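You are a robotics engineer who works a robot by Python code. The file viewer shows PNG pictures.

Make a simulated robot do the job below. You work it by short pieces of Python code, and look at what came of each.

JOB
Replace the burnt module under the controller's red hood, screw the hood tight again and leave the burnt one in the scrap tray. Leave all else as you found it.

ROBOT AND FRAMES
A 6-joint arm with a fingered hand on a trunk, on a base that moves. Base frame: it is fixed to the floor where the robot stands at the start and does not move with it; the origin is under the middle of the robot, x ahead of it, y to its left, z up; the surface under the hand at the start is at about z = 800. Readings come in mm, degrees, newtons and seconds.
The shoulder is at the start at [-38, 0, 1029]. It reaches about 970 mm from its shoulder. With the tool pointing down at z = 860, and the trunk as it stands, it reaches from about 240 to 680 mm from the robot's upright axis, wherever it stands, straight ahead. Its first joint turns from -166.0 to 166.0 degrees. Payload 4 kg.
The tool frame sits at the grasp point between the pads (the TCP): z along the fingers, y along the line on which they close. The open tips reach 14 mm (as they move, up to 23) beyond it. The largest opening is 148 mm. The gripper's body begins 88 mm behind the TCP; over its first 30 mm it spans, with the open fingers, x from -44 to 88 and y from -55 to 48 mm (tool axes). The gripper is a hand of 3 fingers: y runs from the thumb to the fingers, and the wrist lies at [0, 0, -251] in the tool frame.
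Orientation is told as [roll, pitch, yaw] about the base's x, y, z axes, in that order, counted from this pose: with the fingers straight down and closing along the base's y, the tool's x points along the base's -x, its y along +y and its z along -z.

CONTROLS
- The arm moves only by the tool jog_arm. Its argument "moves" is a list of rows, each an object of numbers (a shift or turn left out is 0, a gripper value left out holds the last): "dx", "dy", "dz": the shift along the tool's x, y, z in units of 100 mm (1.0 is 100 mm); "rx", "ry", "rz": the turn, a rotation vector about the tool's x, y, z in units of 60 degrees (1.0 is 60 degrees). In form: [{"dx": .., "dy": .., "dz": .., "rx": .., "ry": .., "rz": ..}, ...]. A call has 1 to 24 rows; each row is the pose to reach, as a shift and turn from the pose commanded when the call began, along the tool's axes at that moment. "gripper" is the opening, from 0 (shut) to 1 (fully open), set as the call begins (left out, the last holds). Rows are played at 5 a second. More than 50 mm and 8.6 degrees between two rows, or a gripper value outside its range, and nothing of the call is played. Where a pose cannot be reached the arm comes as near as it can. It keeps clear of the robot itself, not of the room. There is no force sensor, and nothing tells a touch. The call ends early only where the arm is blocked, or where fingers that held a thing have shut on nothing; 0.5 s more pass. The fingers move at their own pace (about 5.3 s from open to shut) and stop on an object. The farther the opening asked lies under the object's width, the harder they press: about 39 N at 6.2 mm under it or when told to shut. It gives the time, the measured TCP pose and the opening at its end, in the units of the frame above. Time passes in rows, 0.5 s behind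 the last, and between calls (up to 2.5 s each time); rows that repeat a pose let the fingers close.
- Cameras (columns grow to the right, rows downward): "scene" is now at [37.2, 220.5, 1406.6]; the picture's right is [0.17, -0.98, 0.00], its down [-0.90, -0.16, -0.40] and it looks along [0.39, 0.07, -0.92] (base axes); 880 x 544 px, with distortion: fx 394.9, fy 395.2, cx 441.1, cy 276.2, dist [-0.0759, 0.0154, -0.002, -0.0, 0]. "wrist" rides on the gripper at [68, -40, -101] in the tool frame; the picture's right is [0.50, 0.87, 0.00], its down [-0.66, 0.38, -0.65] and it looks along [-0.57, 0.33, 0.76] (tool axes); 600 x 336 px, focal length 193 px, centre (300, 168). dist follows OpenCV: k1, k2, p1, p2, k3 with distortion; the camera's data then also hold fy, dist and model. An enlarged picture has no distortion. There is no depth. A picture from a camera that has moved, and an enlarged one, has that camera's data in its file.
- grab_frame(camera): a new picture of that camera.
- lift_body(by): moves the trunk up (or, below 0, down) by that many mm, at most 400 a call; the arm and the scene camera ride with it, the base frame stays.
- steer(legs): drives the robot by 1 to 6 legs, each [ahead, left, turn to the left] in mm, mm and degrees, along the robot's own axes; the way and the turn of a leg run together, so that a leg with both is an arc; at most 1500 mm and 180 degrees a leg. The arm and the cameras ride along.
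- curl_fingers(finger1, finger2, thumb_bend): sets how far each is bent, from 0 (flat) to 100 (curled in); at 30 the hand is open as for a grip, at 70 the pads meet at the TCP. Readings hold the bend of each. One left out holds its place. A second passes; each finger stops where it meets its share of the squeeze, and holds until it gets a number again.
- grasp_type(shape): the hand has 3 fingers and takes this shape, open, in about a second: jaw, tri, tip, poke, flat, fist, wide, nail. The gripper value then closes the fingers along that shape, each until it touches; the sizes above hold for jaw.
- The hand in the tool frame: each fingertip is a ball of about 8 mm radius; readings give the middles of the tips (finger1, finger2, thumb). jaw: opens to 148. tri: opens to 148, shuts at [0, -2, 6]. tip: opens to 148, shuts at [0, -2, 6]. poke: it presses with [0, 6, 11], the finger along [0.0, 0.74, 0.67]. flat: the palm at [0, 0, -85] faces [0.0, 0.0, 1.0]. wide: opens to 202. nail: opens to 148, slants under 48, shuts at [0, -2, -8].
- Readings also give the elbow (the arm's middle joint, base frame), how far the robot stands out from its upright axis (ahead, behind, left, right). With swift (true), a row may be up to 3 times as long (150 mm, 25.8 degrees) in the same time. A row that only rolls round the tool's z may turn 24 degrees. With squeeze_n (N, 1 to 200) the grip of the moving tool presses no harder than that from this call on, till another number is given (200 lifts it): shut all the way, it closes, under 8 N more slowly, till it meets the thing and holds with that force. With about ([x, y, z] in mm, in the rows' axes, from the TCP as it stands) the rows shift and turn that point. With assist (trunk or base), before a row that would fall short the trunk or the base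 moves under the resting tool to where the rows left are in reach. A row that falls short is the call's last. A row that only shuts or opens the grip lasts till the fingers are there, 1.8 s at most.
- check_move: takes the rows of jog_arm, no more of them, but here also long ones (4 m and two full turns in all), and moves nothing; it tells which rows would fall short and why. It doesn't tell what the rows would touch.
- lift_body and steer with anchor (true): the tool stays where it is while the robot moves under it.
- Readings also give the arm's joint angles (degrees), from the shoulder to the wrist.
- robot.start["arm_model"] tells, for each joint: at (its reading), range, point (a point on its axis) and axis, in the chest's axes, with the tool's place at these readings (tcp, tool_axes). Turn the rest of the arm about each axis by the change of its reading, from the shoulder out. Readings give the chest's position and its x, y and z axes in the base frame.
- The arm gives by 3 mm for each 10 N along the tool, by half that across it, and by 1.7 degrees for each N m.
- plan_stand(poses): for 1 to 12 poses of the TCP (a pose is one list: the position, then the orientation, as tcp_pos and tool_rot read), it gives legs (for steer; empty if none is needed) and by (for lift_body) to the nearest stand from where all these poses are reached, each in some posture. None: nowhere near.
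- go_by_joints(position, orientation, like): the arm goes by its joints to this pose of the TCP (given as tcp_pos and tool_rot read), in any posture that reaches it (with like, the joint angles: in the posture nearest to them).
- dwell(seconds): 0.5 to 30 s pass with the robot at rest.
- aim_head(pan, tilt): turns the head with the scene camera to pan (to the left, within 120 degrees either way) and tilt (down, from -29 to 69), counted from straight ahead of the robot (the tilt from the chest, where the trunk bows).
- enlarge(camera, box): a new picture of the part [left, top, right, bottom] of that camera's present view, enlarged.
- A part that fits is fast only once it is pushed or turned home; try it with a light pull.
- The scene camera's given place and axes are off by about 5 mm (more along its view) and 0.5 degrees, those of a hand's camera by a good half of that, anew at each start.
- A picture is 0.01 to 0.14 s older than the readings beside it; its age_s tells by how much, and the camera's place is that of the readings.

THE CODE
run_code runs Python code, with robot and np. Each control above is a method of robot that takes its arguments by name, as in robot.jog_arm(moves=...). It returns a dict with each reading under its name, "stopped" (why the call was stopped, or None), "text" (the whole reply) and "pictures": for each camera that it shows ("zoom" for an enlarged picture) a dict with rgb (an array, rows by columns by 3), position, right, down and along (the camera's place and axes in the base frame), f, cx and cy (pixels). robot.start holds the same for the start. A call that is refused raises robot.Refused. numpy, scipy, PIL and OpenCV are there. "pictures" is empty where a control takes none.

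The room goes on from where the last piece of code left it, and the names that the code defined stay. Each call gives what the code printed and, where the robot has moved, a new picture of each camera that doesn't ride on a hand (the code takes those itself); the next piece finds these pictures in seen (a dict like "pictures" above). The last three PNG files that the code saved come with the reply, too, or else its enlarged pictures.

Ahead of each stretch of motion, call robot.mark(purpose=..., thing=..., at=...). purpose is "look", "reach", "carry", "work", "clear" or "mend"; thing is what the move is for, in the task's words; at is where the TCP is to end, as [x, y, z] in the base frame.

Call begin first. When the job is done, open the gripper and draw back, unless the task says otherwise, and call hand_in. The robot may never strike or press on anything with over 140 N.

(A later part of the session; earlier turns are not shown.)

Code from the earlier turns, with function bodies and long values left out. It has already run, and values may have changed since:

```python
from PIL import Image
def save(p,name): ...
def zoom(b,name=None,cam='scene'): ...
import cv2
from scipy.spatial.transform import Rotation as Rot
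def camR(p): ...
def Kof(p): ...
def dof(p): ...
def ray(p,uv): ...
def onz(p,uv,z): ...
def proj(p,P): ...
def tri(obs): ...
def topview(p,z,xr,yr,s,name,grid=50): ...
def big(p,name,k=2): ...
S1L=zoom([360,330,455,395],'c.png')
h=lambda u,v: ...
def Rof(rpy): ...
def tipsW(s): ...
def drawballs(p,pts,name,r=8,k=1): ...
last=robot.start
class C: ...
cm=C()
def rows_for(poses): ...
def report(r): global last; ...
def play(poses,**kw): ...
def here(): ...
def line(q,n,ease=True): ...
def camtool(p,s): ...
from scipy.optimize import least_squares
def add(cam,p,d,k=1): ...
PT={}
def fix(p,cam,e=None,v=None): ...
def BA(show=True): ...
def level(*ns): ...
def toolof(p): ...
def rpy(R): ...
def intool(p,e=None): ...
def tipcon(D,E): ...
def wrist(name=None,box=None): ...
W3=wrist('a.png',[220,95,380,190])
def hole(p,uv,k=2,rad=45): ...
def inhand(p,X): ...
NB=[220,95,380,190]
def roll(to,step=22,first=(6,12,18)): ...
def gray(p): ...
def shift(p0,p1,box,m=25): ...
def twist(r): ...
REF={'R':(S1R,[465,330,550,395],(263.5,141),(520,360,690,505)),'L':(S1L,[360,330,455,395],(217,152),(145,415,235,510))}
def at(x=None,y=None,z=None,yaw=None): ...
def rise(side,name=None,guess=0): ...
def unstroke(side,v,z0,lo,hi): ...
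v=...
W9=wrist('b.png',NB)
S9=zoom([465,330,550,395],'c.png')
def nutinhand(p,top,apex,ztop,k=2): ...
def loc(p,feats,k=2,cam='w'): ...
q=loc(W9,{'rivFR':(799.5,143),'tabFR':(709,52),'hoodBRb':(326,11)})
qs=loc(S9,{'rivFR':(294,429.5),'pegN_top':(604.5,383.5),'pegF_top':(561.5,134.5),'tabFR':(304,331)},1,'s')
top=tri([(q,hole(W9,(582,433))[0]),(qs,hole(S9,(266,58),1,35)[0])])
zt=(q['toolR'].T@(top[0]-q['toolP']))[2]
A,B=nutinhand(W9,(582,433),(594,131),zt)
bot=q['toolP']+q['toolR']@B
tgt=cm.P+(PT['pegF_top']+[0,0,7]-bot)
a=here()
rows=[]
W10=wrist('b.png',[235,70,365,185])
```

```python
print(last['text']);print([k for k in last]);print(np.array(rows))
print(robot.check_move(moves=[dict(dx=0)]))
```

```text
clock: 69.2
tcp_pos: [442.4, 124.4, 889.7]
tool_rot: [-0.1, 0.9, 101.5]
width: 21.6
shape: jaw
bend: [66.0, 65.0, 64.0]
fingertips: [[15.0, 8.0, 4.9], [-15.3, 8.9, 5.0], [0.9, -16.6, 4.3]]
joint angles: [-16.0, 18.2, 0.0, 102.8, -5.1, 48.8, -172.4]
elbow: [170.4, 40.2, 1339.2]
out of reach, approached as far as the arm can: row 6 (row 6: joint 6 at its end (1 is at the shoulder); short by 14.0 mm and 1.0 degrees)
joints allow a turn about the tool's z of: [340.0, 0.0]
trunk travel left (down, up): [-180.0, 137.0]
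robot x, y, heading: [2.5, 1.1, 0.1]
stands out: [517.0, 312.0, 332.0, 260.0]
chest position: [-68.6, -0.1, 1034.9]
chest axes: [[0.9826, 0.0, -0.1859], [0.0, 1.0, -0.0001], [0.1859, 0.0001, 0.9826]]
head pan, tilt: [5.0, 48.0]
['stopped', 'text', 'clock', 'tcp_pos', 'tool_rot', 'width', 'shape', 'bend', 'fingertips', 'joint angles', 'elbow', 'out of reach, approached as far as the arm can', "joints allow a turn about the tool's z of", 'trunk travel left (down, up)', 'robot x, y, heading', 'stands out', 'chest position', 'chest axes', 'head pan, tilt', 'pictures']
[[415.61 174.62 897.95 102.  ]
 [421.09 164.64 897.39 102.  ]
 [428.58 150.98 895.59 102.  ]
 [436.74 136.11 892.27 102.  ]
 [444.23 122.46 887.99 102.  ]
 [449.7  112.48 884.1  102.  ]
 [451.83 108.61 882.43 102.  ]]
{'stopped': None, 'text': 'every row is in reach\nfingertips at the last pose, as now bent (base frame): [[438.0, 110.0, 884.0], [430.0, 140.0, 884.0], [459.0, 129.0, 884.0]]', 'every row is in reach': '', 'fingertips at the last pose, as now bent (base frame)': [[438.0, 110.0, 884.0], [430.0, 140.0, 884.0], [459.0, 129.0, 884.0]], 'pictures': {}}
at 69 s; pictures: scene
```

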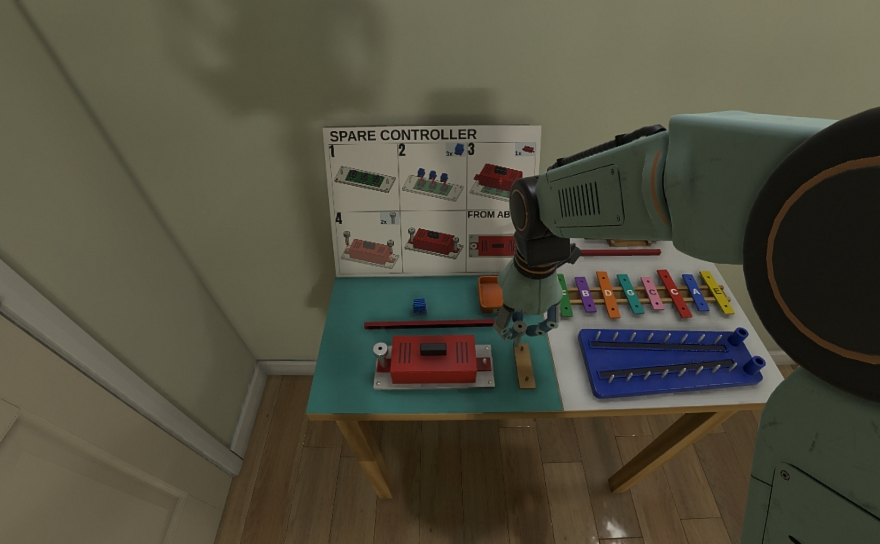

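```python
def play(poses,**kw):
    poses=[np.array(q,float) for q in poses];rows=rows_for(poses)
    c=robot.check_move(moves=rows)
    if 'every row is in reach' not in c['text']: raise RuntimeError(c['text'])
    r=robot.jog_arm(moves=rows,**kw)
    cm.P=poses[-1][:3].copy();cm.yaw=float(poses[-1][3]);report(r)
    if r['stopped'] or 'out of reach' in r['text']: raise RuntimeError(r['text'])
    return r
def goj(q,like=None):
    J=list(last['joint angles']);j1=-np.degrees(np.arctan2(q[1],q[0]+20));J[6]+=-(q[3]-cm.yaw)-(j1-J[0]);J[0]=j1
    r=robot.go_by_joints(position=[float(x) for x in q[:3]],orientation=[0,0,float((q[3]+180)%360-180)],like=[float(x) for x in (like or J)])
    cm.P=np.array(q[:3],float);cm.yaw=float(q[3]);report(r)
    if r['stopped']: raise RuntimeError(r['text'])
    return r
add('w',W9,{'rivFR':(799.5,143),'tabFR':(709,52),'hoodBRb':(326,11),'studR':(592.5,108)},2)
add('s',S9,{'rivFR':(294,429.5),'pegN_top':(604.5,383.5),'pegF_top':(561.5,134.5),'studR':(248.5,241)})
add('w',W10,{'rivFR':(683,557),'pegF_top':(624,166),'woodBL':(505,151),'woodBR':(598,7),'woodFR':(985,313)},2)
tgt=PT['pegF_top']+[0,0,6]-Rof([0,0,82])@B;print(tgt)
r=goj([*tgt,82])
PB=[235,70,365,185]
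W11=wrist('b.png',PB);S11=zoom([485,315,570,395],'c.png')
```

```text
[450.19 109.97 882.16]
t 70.1 stop None cmd [450.19 109.97 882.16] 82.0 | tcp [448.7, 109.4, 881.2] [0.0, 0.2, 81.6] w 21.6 tips [[15.0, 8.0, 4.9], [-15.3, 8.9, 5.0], [0.9, -16.6, 4.3]] bend [66.0, 65.0, 64.0] J [-13.5, 19.1, 0.0, 102.5, -3.5, 47.9, -156.2]
tool(cam) [452.67 109.81 881.62] [-0.12 -0.01 81.8 ] off [ 2.47 -0.15 -0.53]
at 70 s; pictures: scene, b.png, c.png
```

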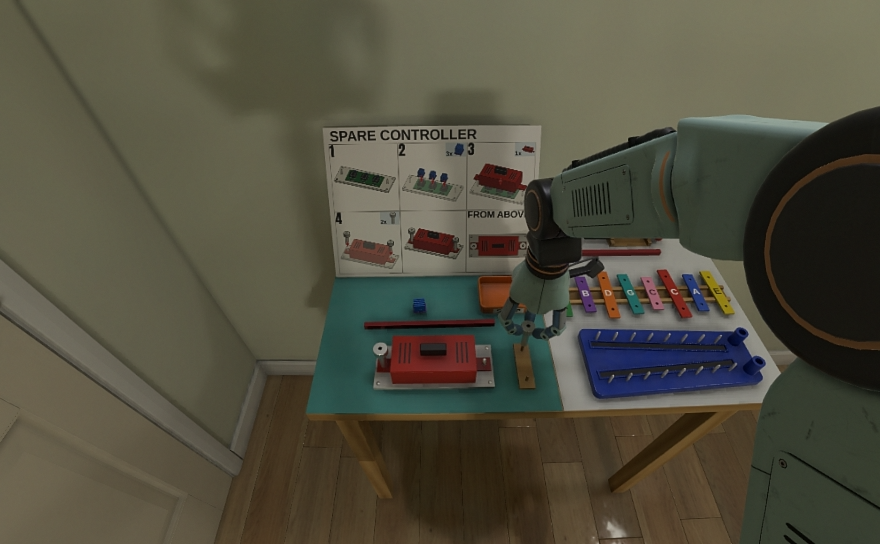

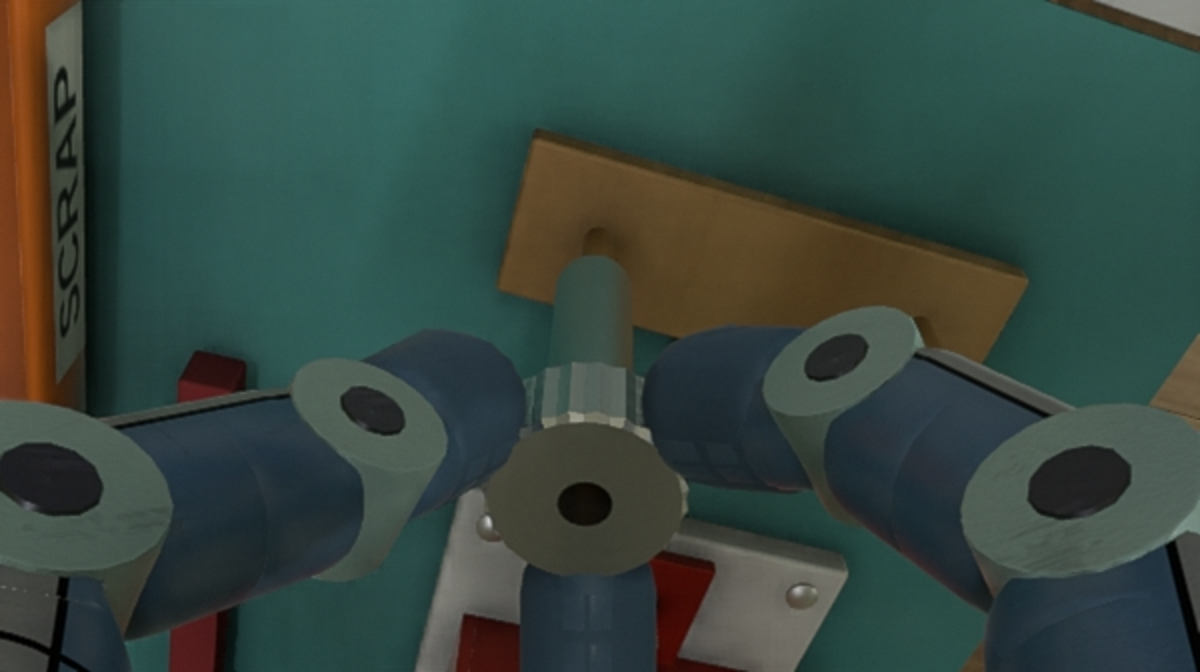

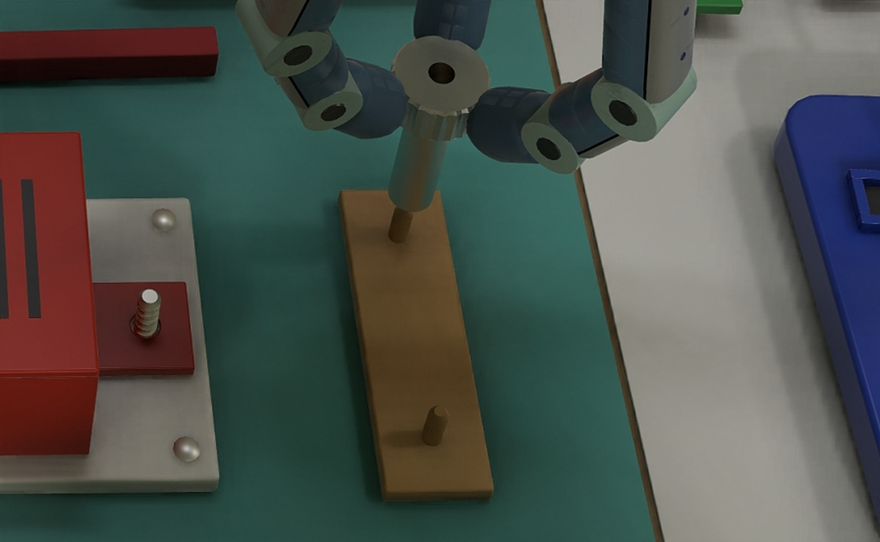

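```python
fw={'rivFR':(802,596),'woodBL':(499,287),'woodBR':(534,137),'woodFR':(1028,281),'tabFR':(715,569)}
fs={'rivFR':(186.5,449),'rivBR':(163.5,219.5),'studR':(149.5,296),'pegN_top':(439.5,412),'woodFL':(385,492),'woodFR':(493,490),'woodBL':(341,191)}
add('w',W11,fw,2);add('s',S11,fs);BA(False)
q=loc(W11,fw);qs=loc(S11,fs,1,'s')
def botfrom(q,apex,z,k=1):
    Bq=onz(q,(np.array(apex)+.5)/k-.5,z);d=Bq-q['position'];d[2]=0;return Bq+6.1*d/np.linalg.norm(d)
def overlay(q,curves,name,k=2,crop=None):
    im=cv2.resize(np.array(q['rgb']).astype(np.uint8),None,fx=k,fy=k,interpolation=cv2.INTER_CUBIC)
    im=np.clip(255*(im/255.)**0.7,0,255).astype(np.uint8)
    for j,c in enumerate(curves):
        for u in (proj(q,c)+.5)*k-.5:
            if abs(u).max()<2e4: cv2.circle(im,(int(round(u[0])),int(round(u[1]))),1,[(255,255,0),(255,0,255),(0,255,255),(255,60,60)][j%4],-1)
    if crop is not None:
        u=((proj(q,crop[0])[0]+.5)*k).astype(int);w=crop[1];im=im[max(0,u[1]-w):u[1]+w,max(0,u[0]-w):u[0]+w]
    if name: Image.fromarray(im).save(name)
    return im
def circ(P,r,n=36): t=np.arange(n)*2*np.pi/n;return np.array(P)+r*np.stack([np.cos(t),np.sin(t),0*t],1)
top=tri([(q,hole(W11,(584,503))[0]),(qs,hole(S11,(441,73),1,28)[0])]);print('top',top,q['toolP']+q['toolR']@A)
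bot=q['toolP']+q['toolR']@B;print('bot',bot,'peg',PT['pegF_top'])
pb=PT['pegF_top']*[1,1,0]+[0,0,PT['woodBL'][2]]
overlay(q,[circ(bot,6.1),circ(pb,2.7,18)],'a.png',6,(bot,300));overlay(qs,[circ(bot,6.1),circ(pb,2.7,18)],'b.png',5,(bot,350));
```

```text
cal [[ 1.29  1.96 -5.28 -0.03  0.08  0.12]
 [-2.76 -2.62  0.38 -0.19 -0.34  0.16]] sd [[0.37 0.43 0.7  0.11 0.1  0.12]
 [1.72 1.6  1.44 0.12 0.14 0.12]] rms 0.5326888693573103
loc [-1.4  -0.08  0.31  0.    0.05  0.04] res 0.97 tool [451.13 109.72 881.97] [-0.07 -0.   81.84] off [ 0.94 -0.24 -0.19]
loc [ 0.19 -0.12 -0.2   0.01  0.01  0.02] res 1.23
top (array([451.09, 110.94, 880.68]), [0.02, 0.02]) [451.11 111.04 880.61]
bot [450.01 110.84 825.1 ] peg [449.16 111.08 819.14]
at 70 s; pictures: a.png, b.png
```

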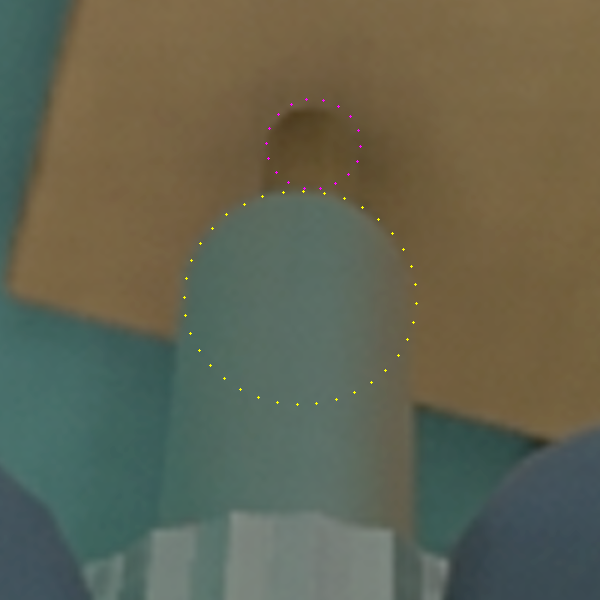

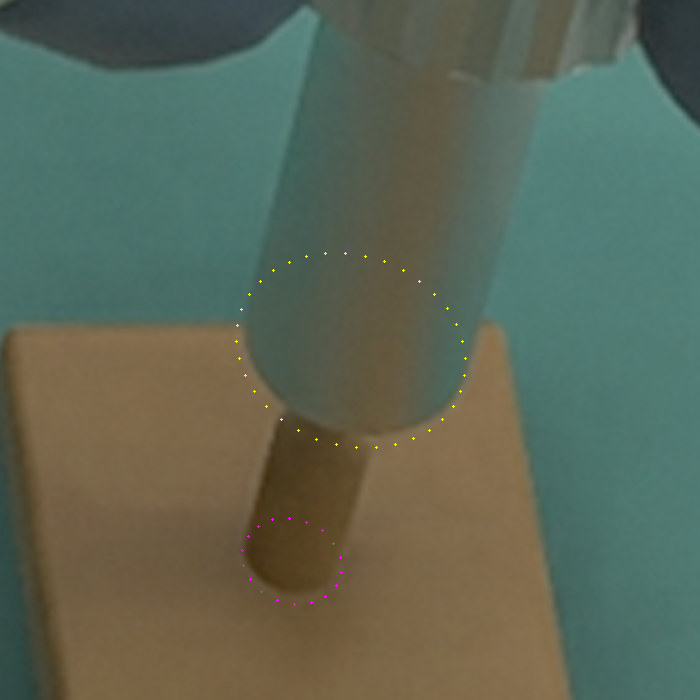

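```python
a=here()
r=play([a+[-1.05,.6,-2,0],a+[-1.05,.6,-4.5,0],a+[-1.05,.6,-7,0],a+[-1.1,.6,-10,0],a+[-1.3,.5,-14,0],a+[-1.5,.4,-17.5,0],a+[-1.7,.3,-20,0]])
W12=wrist('b.png',PB);S12=zoom([485,315,570,395],'c.png')
```

```text
t 71.9 stop None cmd [448.49 110.27 862.16] 82.0 | tcp [449.3, 110.8, 861.4] [-0.1, 0.1, 81.9] w 21.6 tips [[15.0, 8.0, 4.9], [-15.3, 8.9, 5.0], [0.9, -16.6, 4.3]] bend [66.0, 65.0, 64.0] J [-13.6, 20.9, 0.0, 103.5, -3.8, 45.2, -155.9]
tool(cam) [450.21 110.44 861.27] [-0.17  0.18 81.88] off [ 1.72  0.17 -0.89]
at 72 s; pictures: scene, b.png, c.png
```

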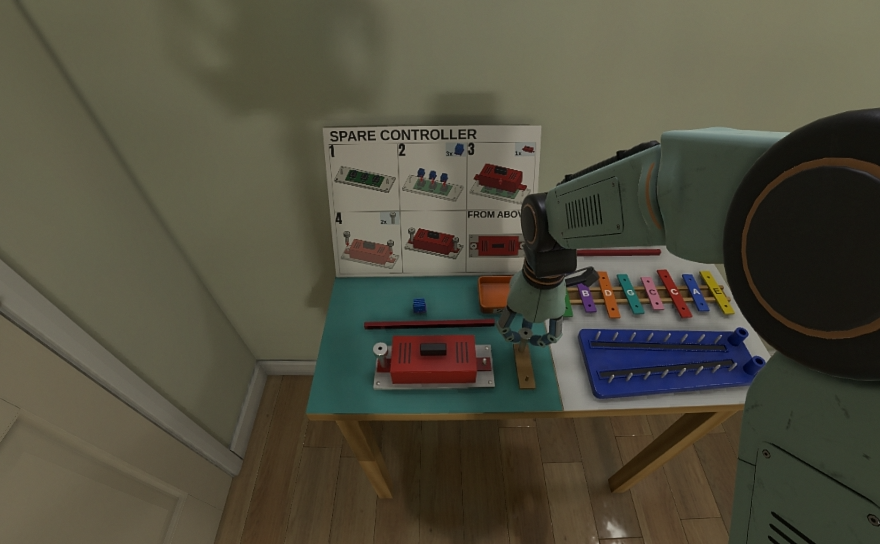

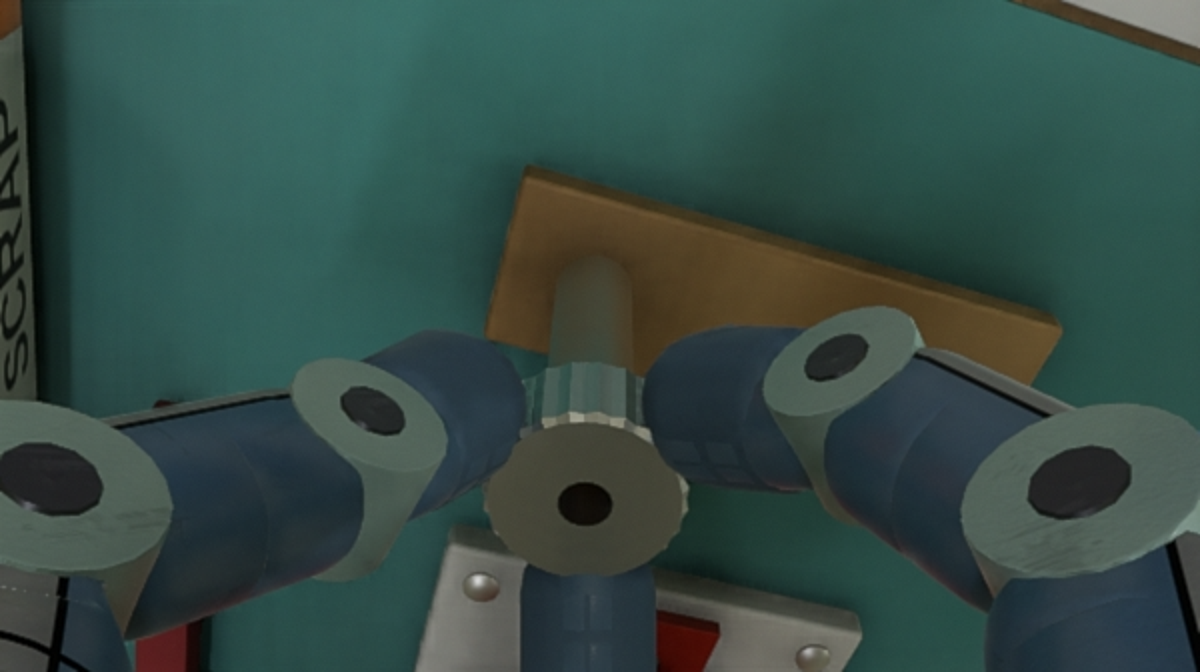

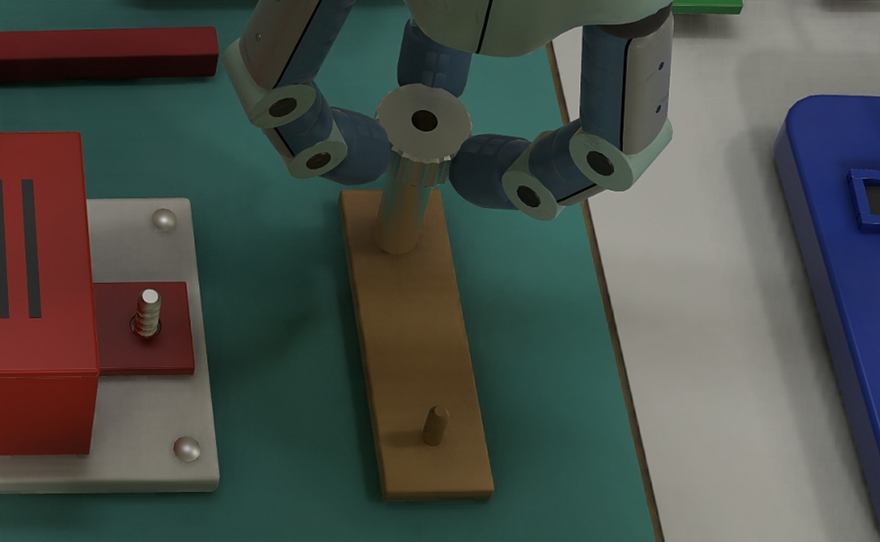

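```python
AM=robot.start['arm_model']
def FK(J,s=None):
    s=s or last;R=np.eye(3);t=np.zeros(3)
    for i in range(7):
        ax=np.array(AM['axis'][i]);
        if not ax.any(): continue
        Ri=Rot.from_rotvec(ax/np.linalg.norm(ax)*np.radians(J[i]-AM['at'][i])).as_matrix();p=np.array(AM['point'][i])
        t=t+R@(p-Ri@p);R=R@Ri
    Cx=np.array(s['chest axes']).T
    return np.array(s['chest position'])+Cx@(R@AM['tcp']+t),Cx@R@np.array(AM['tool_axes']).T
def IK(q):
    J=np.array(last['joint angles'],float);j1=-np.degrees(np.arctan2(q[1],q[0]+20));J[6]+=-(q[3]-cm.yaw)-(j1-J[0]);J[0]=j1
    def f(x):
        P,R=FK(np.insert(x,2,0));return np.concatenate([P-q[:3],300*Rot.from_matrix(R@Rof([0,0,q[3]]).T).as_rotvec()])
    return np.insert(least_squares(f,np.delete(J,2)).x,2,0)
def jpath(q):
    J0=np.array(last['joint angles'],float);J1=IK(np.array(q,float));return J1,np.array([FK(J0+(J1-J0)*s)[0] for s in np.linspace(0,1,7)])
print(FK(last['joint angles'])[0])
PEGF_CMD=here().copy()
robot.mark(purpose='clear',thing='right thumb nut on its peg',at=[448.5,110.3,910])
r=play([here(),here(),at(z=866),at(z=878),at(z=895),at(z=910)],gripper=0.27)
hl=[*PT['nutL'][:2],900,-211];J1,path=jpath(hl);print(J1,path,IK(np.array([*hl[:2],868,-211])),IK(np.array([*hl[:2],868,126])))
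assert path[:,2].min()>893
robot.mark(purpose='reach',thing='left thumb nut of the hood',at=[394.7,355,868])
r=goj(hl,list(J1))
W13=wrist('b.png',PB);S13=zoom([360,330,455,395],'c.png')
```

```text
[447.55 110.93 861.94]
t 74.1 stop None cmd [448.49 110.27 910.  ] 82.0 | tcp [447.6, 111.2, 910.2] [-0.2, 0.0, 81.9] w 40.9 tips [[23.9, 13.2, 6.5], [-24.9, 13.9, 6.3], [-0.1, -28.1, 6.4]] bend [59.0, 59.0, 59.0] J [-13.7, 16.6, 0.0, 101.5, -3.5, 51.4, -156.2]
[-41.33  28.01   0.    87.19  -8.41  56.99 166.44] [[447.09 109.38 909.39]
 [447.32 149.71 906.9 ]
 [444.08 190.72 904.76]
 [437.27 232.09 902.98]
 [426.82 273.53 901.58]
 [412.7  314.68 900.58]
 [394.91 355.19 900.  ]] [-40.92  30.43   0.    88.72  -8.76  53.04 166.72] [ -40.92   30.43    0.     88.72   -8.76   53.04 -170.28]
t 79.9 stop None cmd [394.91 355.19 900.  ] -211.0 | tcp [394.4, 355.1, 899.6] [0.2, 0.0, 148.9] w 40.9 tips [[23.9, 13.2, 6.5], [-24.9, 13.9, 6.3], [-0.1, -28.1, 6.4]] bend [59.0, 59.0, 59.0] J [-41.4, 27.9, 0.0, 87.3, -8.6, 57.1, 166.7]
tool(cam) [396.71 355.88 899.73] [  0.08   0.11 148.83] off [ 1.8   0.69 -0.27]
at 80 s; pictures: scene, b.png, c.png
```

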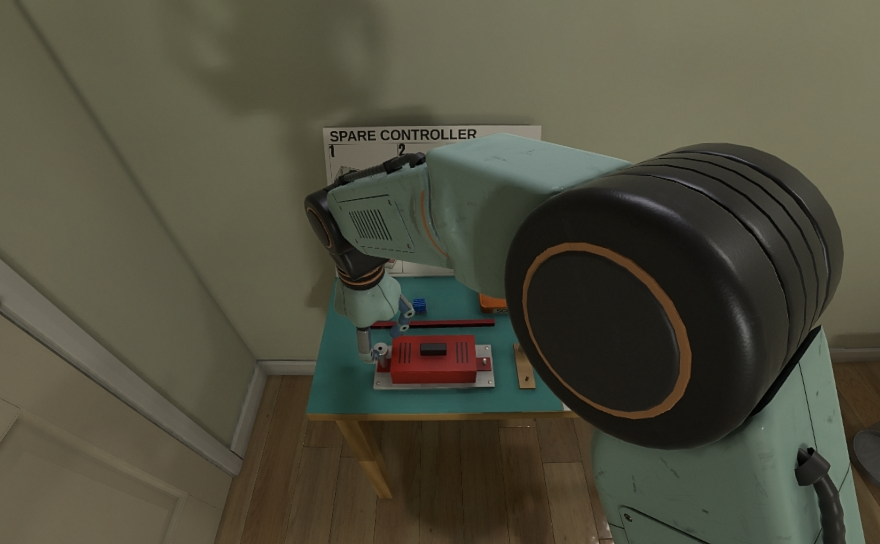

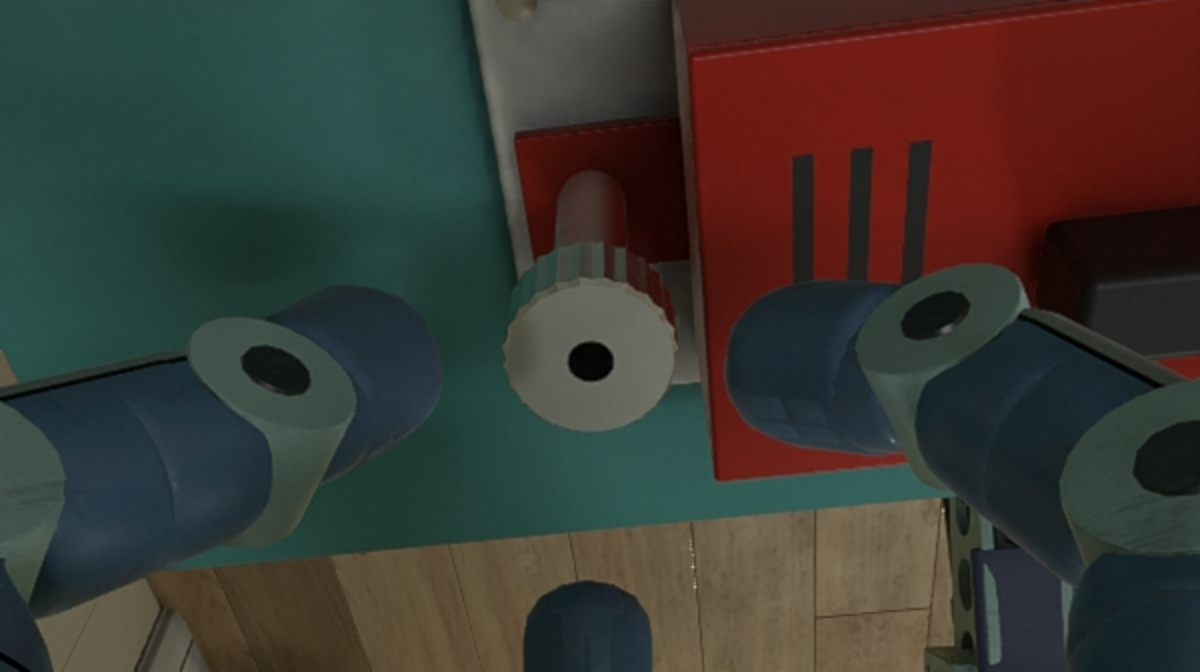

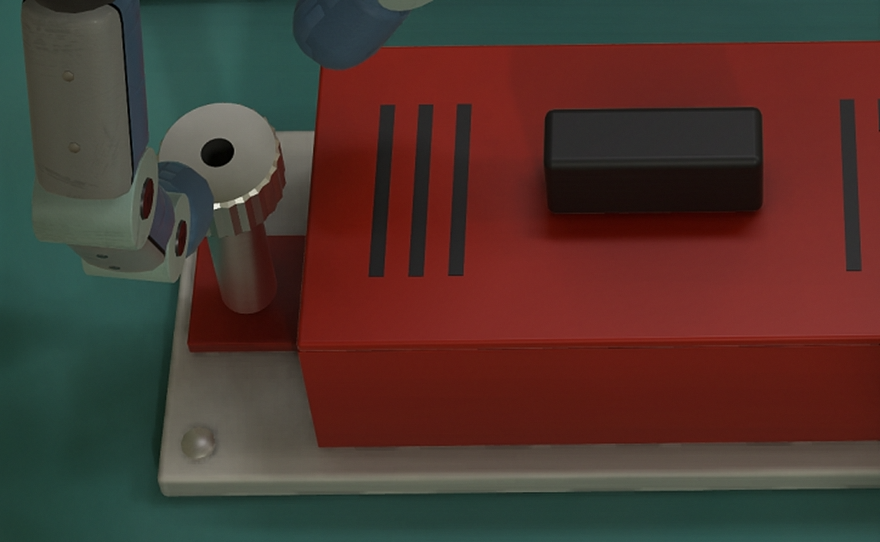

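```python
c,_=hole(W13,(590,361));add('w',W13,{'nutL':c});add('w',W13,{'hoodFL':(716,480),'tabBL':(516,138)},2)
add('s',S1L,{'hoodFL':(298,346),'tabBL':(200,238)})
BA(False);print(PT['nutL'],PT['nutR'],np.linalg.norm(PT['nutL']-PT['nutR']),PT['hoodFL'],PT['tabBL'])
n=inhand(W13,PT['nutL']);print(n)
tgt=cm.P+Rof([0,0,cm.yaw])@(n-[0,0,1.6]);print(tgt)
r=play(line([*tgt,-212],5))
W14=wrist('a.png',NB);c,_=hole(W14,(585,420));print(onz(intool(W14),c,1.6))
REF['L']=(S1L,[360,330,455,395],(217,152),(150,425,340,505))
zoom([360,330,455,395],'c.png');
```

```text
cal [[ 1.35  1.96 -5.27 -0.02  0.05  0.15]
 [-3.3  -2.82  0.23 -0.19 -0.3   0.21]] sd [[0.36 0.43 0.7  0.11 0.1  0.11]
 [1.67 1.57 1.28 0.12 0.14 0.11]] rms 0.5265357442310555
[395.35 355.45 866.17] [412.49 180.06 866.18] 176.22475673602554 [362.39 334.79 850.08] [406.95 368.23 810.09]
[-0.6   0.52 33.93]
[394.13 355.06 867.67]
t 81.1 stop None cmd [394.13 355.06 867.67] -212.0 | tcp [394.2, 355.0, 868.2] [0.3, 0.1, 147.9] w 40.9 tips [[23.9, 13.2, 6.5], [-24.9, 13.9, 6.3], [-0.1, -28.1, 6.4]] bend [59.0, 59.0, 59.0] J [-41.0, 30.4, 0.0, 88.7, -8.9, 53.4, 168.0]
tool(cam) [396.25 354.94 866.74] [  0.34  -0.   147.86] off [ 2.11 -0.11 -0.94]
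[-0.74  0.64  1.6 ]
at 81 s; pictures: scene, a.png, c.png
```

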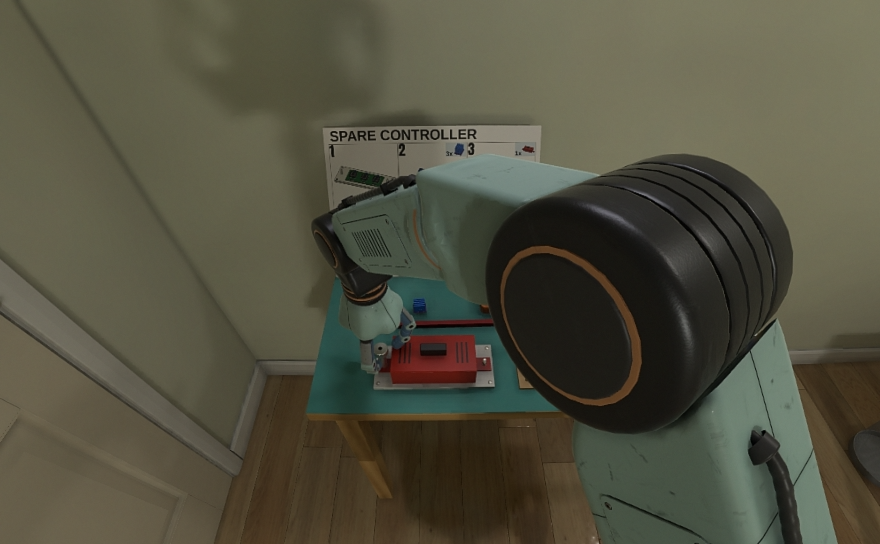

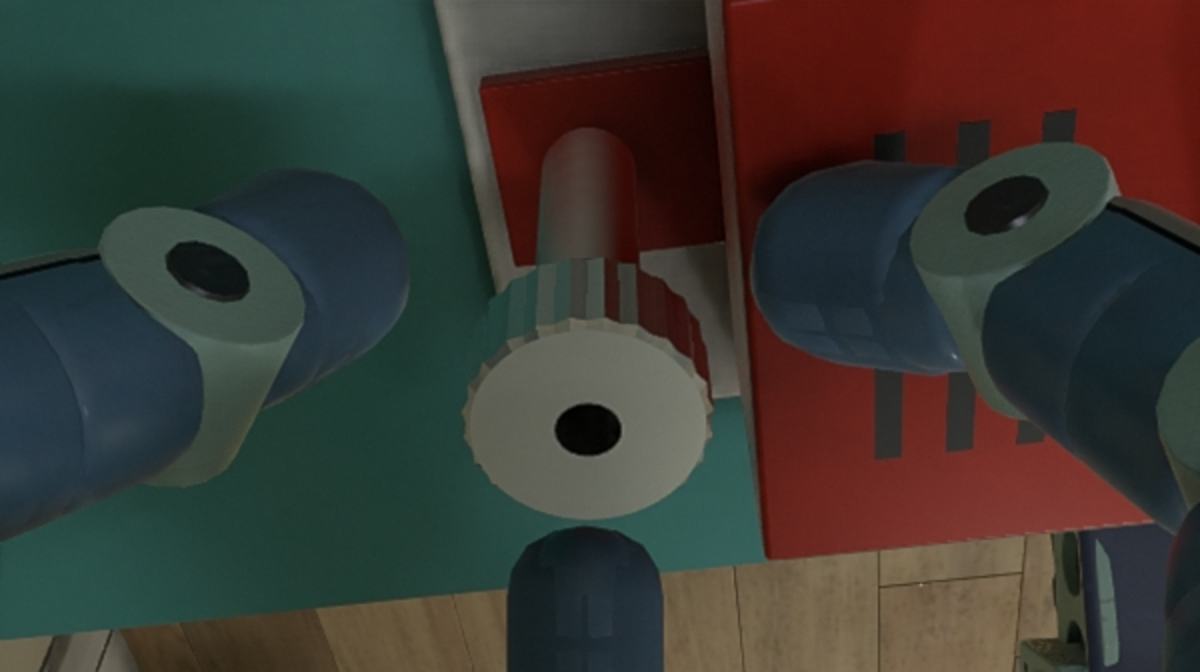

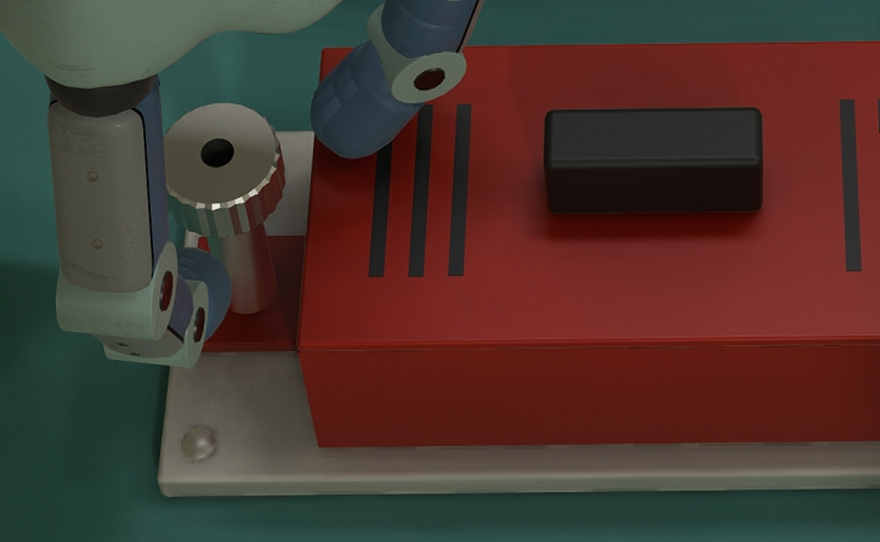

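```python
rise('L')
r=play([here()+[-0.5,0,0.3,0]],gripper=0,squeeze_n=14);print(twist(r))
robot.mark(purpose='work',thing='unscrew left thumb nut',at=[394.7,355,868])
r=play(roll(-116,first=(4,8,12,16)));print(twist(r));v=rise('L','a.png',0.3)
wrist('b.png',NB);
```

```text
rise 0.27 side px -0.04 shift [0.32 1.38] 0.93 741 733
t 82.6 stop None cmd [393.63 355.06 867.97] -212.0 | tcp [393.4, 353.6, 868.7] [0.3, 0.1, 147.9] w 21.5 tips [[15.3, 8.9, 5.2], [-14.7, 7.8, 6.1], [0.0, -17.7, 5.4]] bend [65.0, 65.0, 64.0] J [-41.1, 30.3, 0.0, 89.0, -8.9, 53.2, 168.1]
[ 1.44  1.37 -0.66]
t 84.5 stop None cmd [393.63 355.06 867.97] -116.0 | tcp [394.4, 354.5, 868.6] [0.0, 0.1, -115.8] w 22.2 tips [[14.9, 8.6, 5.0], [-14.7, 7.8, 6.1], [0.0, -17.7, 5.4]] bend [65.0, 66.0, 64.0] J [-41.0, 30.1, 0.0, 89.3, -8.9, 52.8, 71.7]
[ 1.34  0.86 -0.22]
rise 0.83 side px -0.19 shift [0.3  2.23] 0.83 741 733
tool(cam) [395.12 355.83 868.68] [   0.01   -0.06 -115.76] off [1.48 0.77 0.7 ]
at 84 s; pictures: scene, a.png, b.png
```

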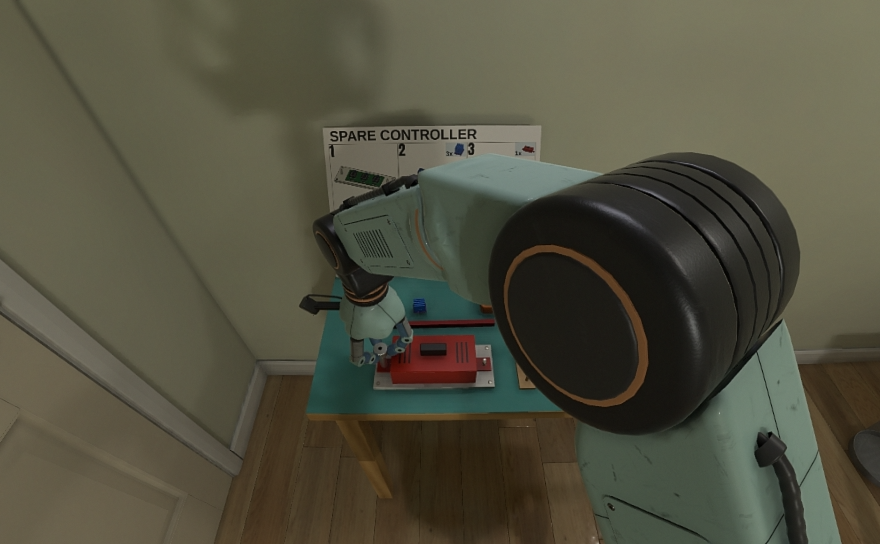

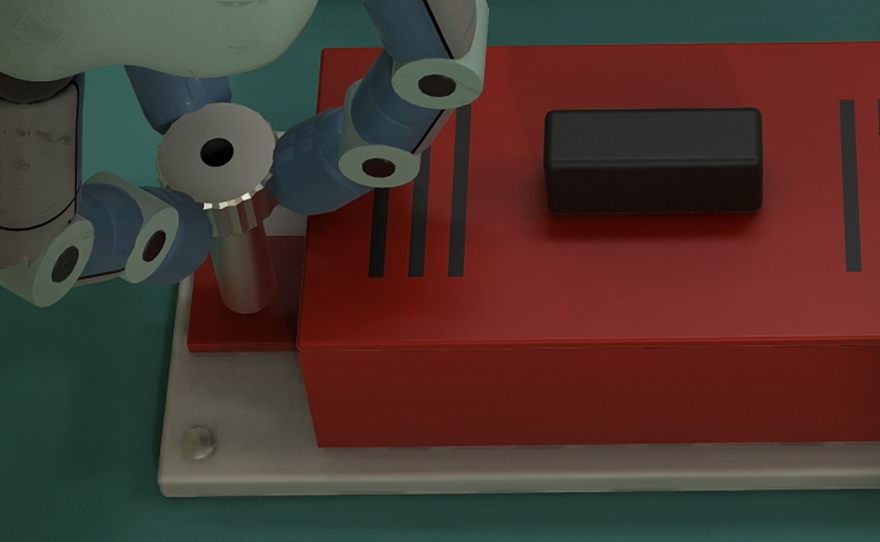

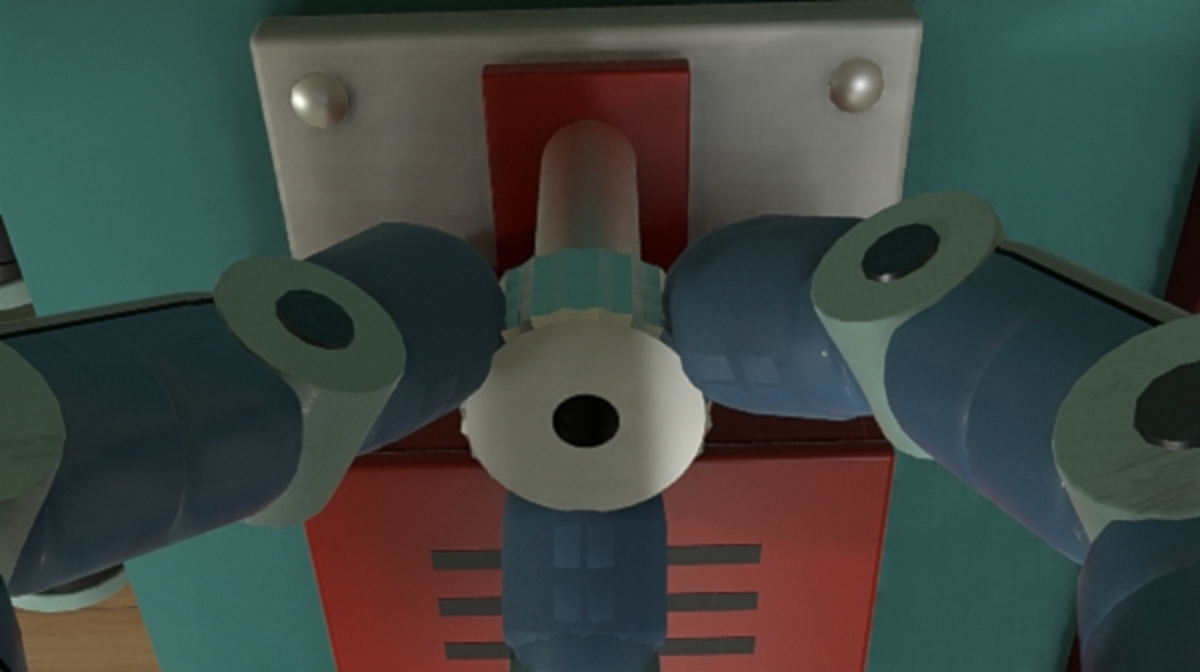

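```python
W15=wrist(None,NB);add('w',W15,{'rivFL':(321,99.5),'tabBL':(690,71)},2)
REF['L']=(S1L,[360,330,455,395],(217,152),(360,245,480,295))
v=rise('L',None,.3)
assert 0.1<v<0.5
lo,hi=-212,124
r=play(roll(hi));print(twist(r));v=rise('L',None,1)
def plainstroke(side,v,z,a,b,sq=12,sign=1):
    r=play([here(),at(z=z)]+[at(z=z,yaw=q[3]) for q in roll(a,23.5)],gripper=0.23)
    r=play([here()],gripper=0,squeeze_n=sq)
    assert 17<r['width']<25
    r=play(roll(b));print(twist(r));v2=rise(side,'a.png',v+sign)
    assert abs(twist(r)).max()<10 and abs(v2-v-sign*abs(b-a)/360)<0.3,(v,v2)
    return v2
assert 0.7<v<1.2
for i in range(3): v=plainstroke('L',v,867.6+v,lo,hi)
```

```text
tool(cam) [395.12 355.83 868.68] [   0.01   -0.06 -115.76] off [1.48 0.77 0.7 ]
rise 0.0 side px 0.23 shift [-0.64  0.15] 0.73 741 739
Traceback (most recent call last):
  File "code35", line 5, in <module>
    assert 0.1<v<0.5
           ^^^^^^^^^
AssertionError
at 84 s; pictures: 140_zoom.png, 141_zoom.png
```

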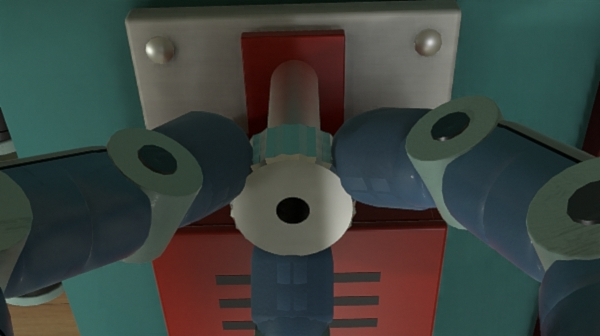

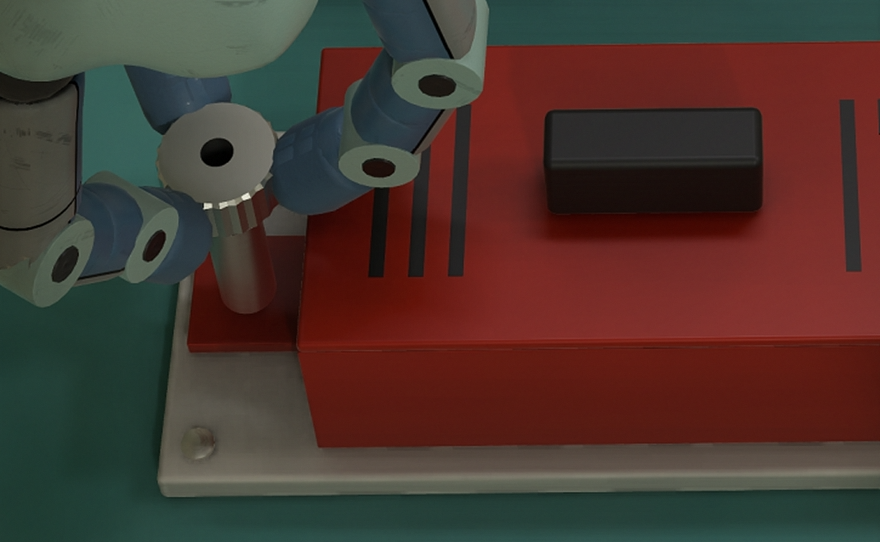

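```python
def gray(p): return cv2.GaussianBlur(np.array(p['rgb']).astype(np.float32)[...,0],(0,0),1.0)
v=rise('L',None,.3)
p=zoom([360,330,455,395])
print(shift(S1L,p,(530,95,780,170)),shift(S1L,p,(180,330,330,365)))
im=np.hstack([np.array(x['rgb'])[90:330,140:300] for x in (S1L,p)]).astype(np.uint8)
Image.fromarray(cv2.resize(im,None,fx=4,fy=4,interpolation=cv2.INTER_CUBIC)).save('a.png')
```

```text
rise 0.05 side px 0.07 shift [-0.48  0.27] 0.93 741 739
(array([-0.39,  0.39]), np.float32(0.996476)) (array([0.08, 2.3 ]), np.float32(0.9302007))
at 84 s; pictures: a.png
```

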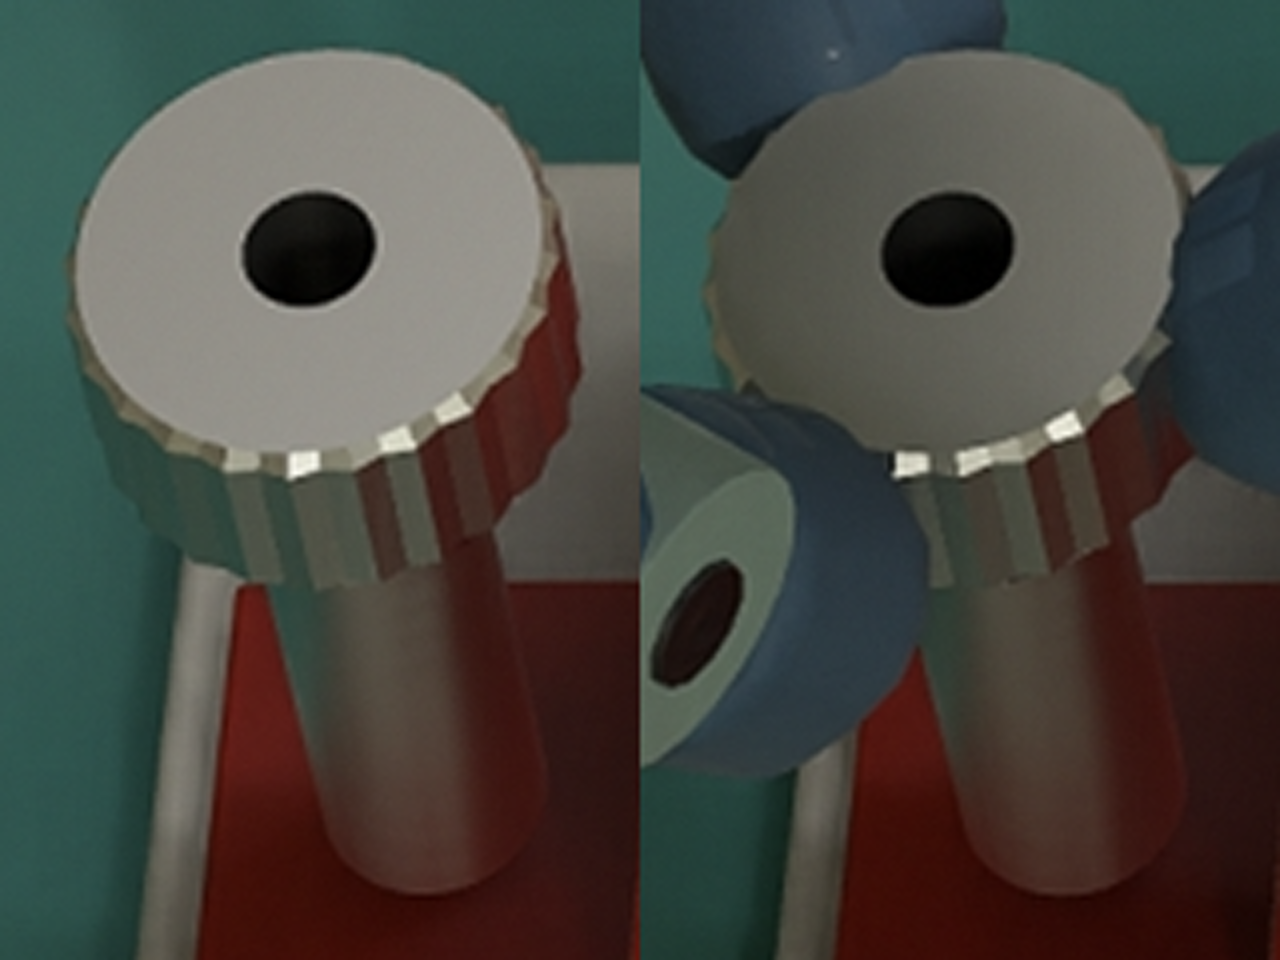

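```python
REF['L']=(S1L,[360,330,455,395],(217,152),(600,95,780,170))
lo,hi=-212,124
r=play(roll(hi));print(twist(r));v=rise('L','a.png',1);wrist('b.png',NB);
```

```text
t 87.6 stop None cmd [393.63 355.06 867.97] 124.0 | tcp [393.2, 355.8, 867.7] [0.1, 0.0, 124.3] w 22.2 tips [[14.9, 8.6, 5.0], [-13.7, 7.9, 5.0], [0.0, -17.7, 5.4]] bend [65.0, 66.0, 64.0] J [-41.1, 30.1, 0.0, 89.2, -8.8, 52.9, -168.4]
[ 1.83 -0.48 -1.32]
rise 0.75 side px 0.15 shift [-0.61  0.15] 1.0 741 739
tool(cam) [395.59 355.06 867.7 ] [  0.04   0.03 124.3 ] off [ 1.95  0.01 -0.28]
at 88 s; pictures: scene, a.png, b.png
```

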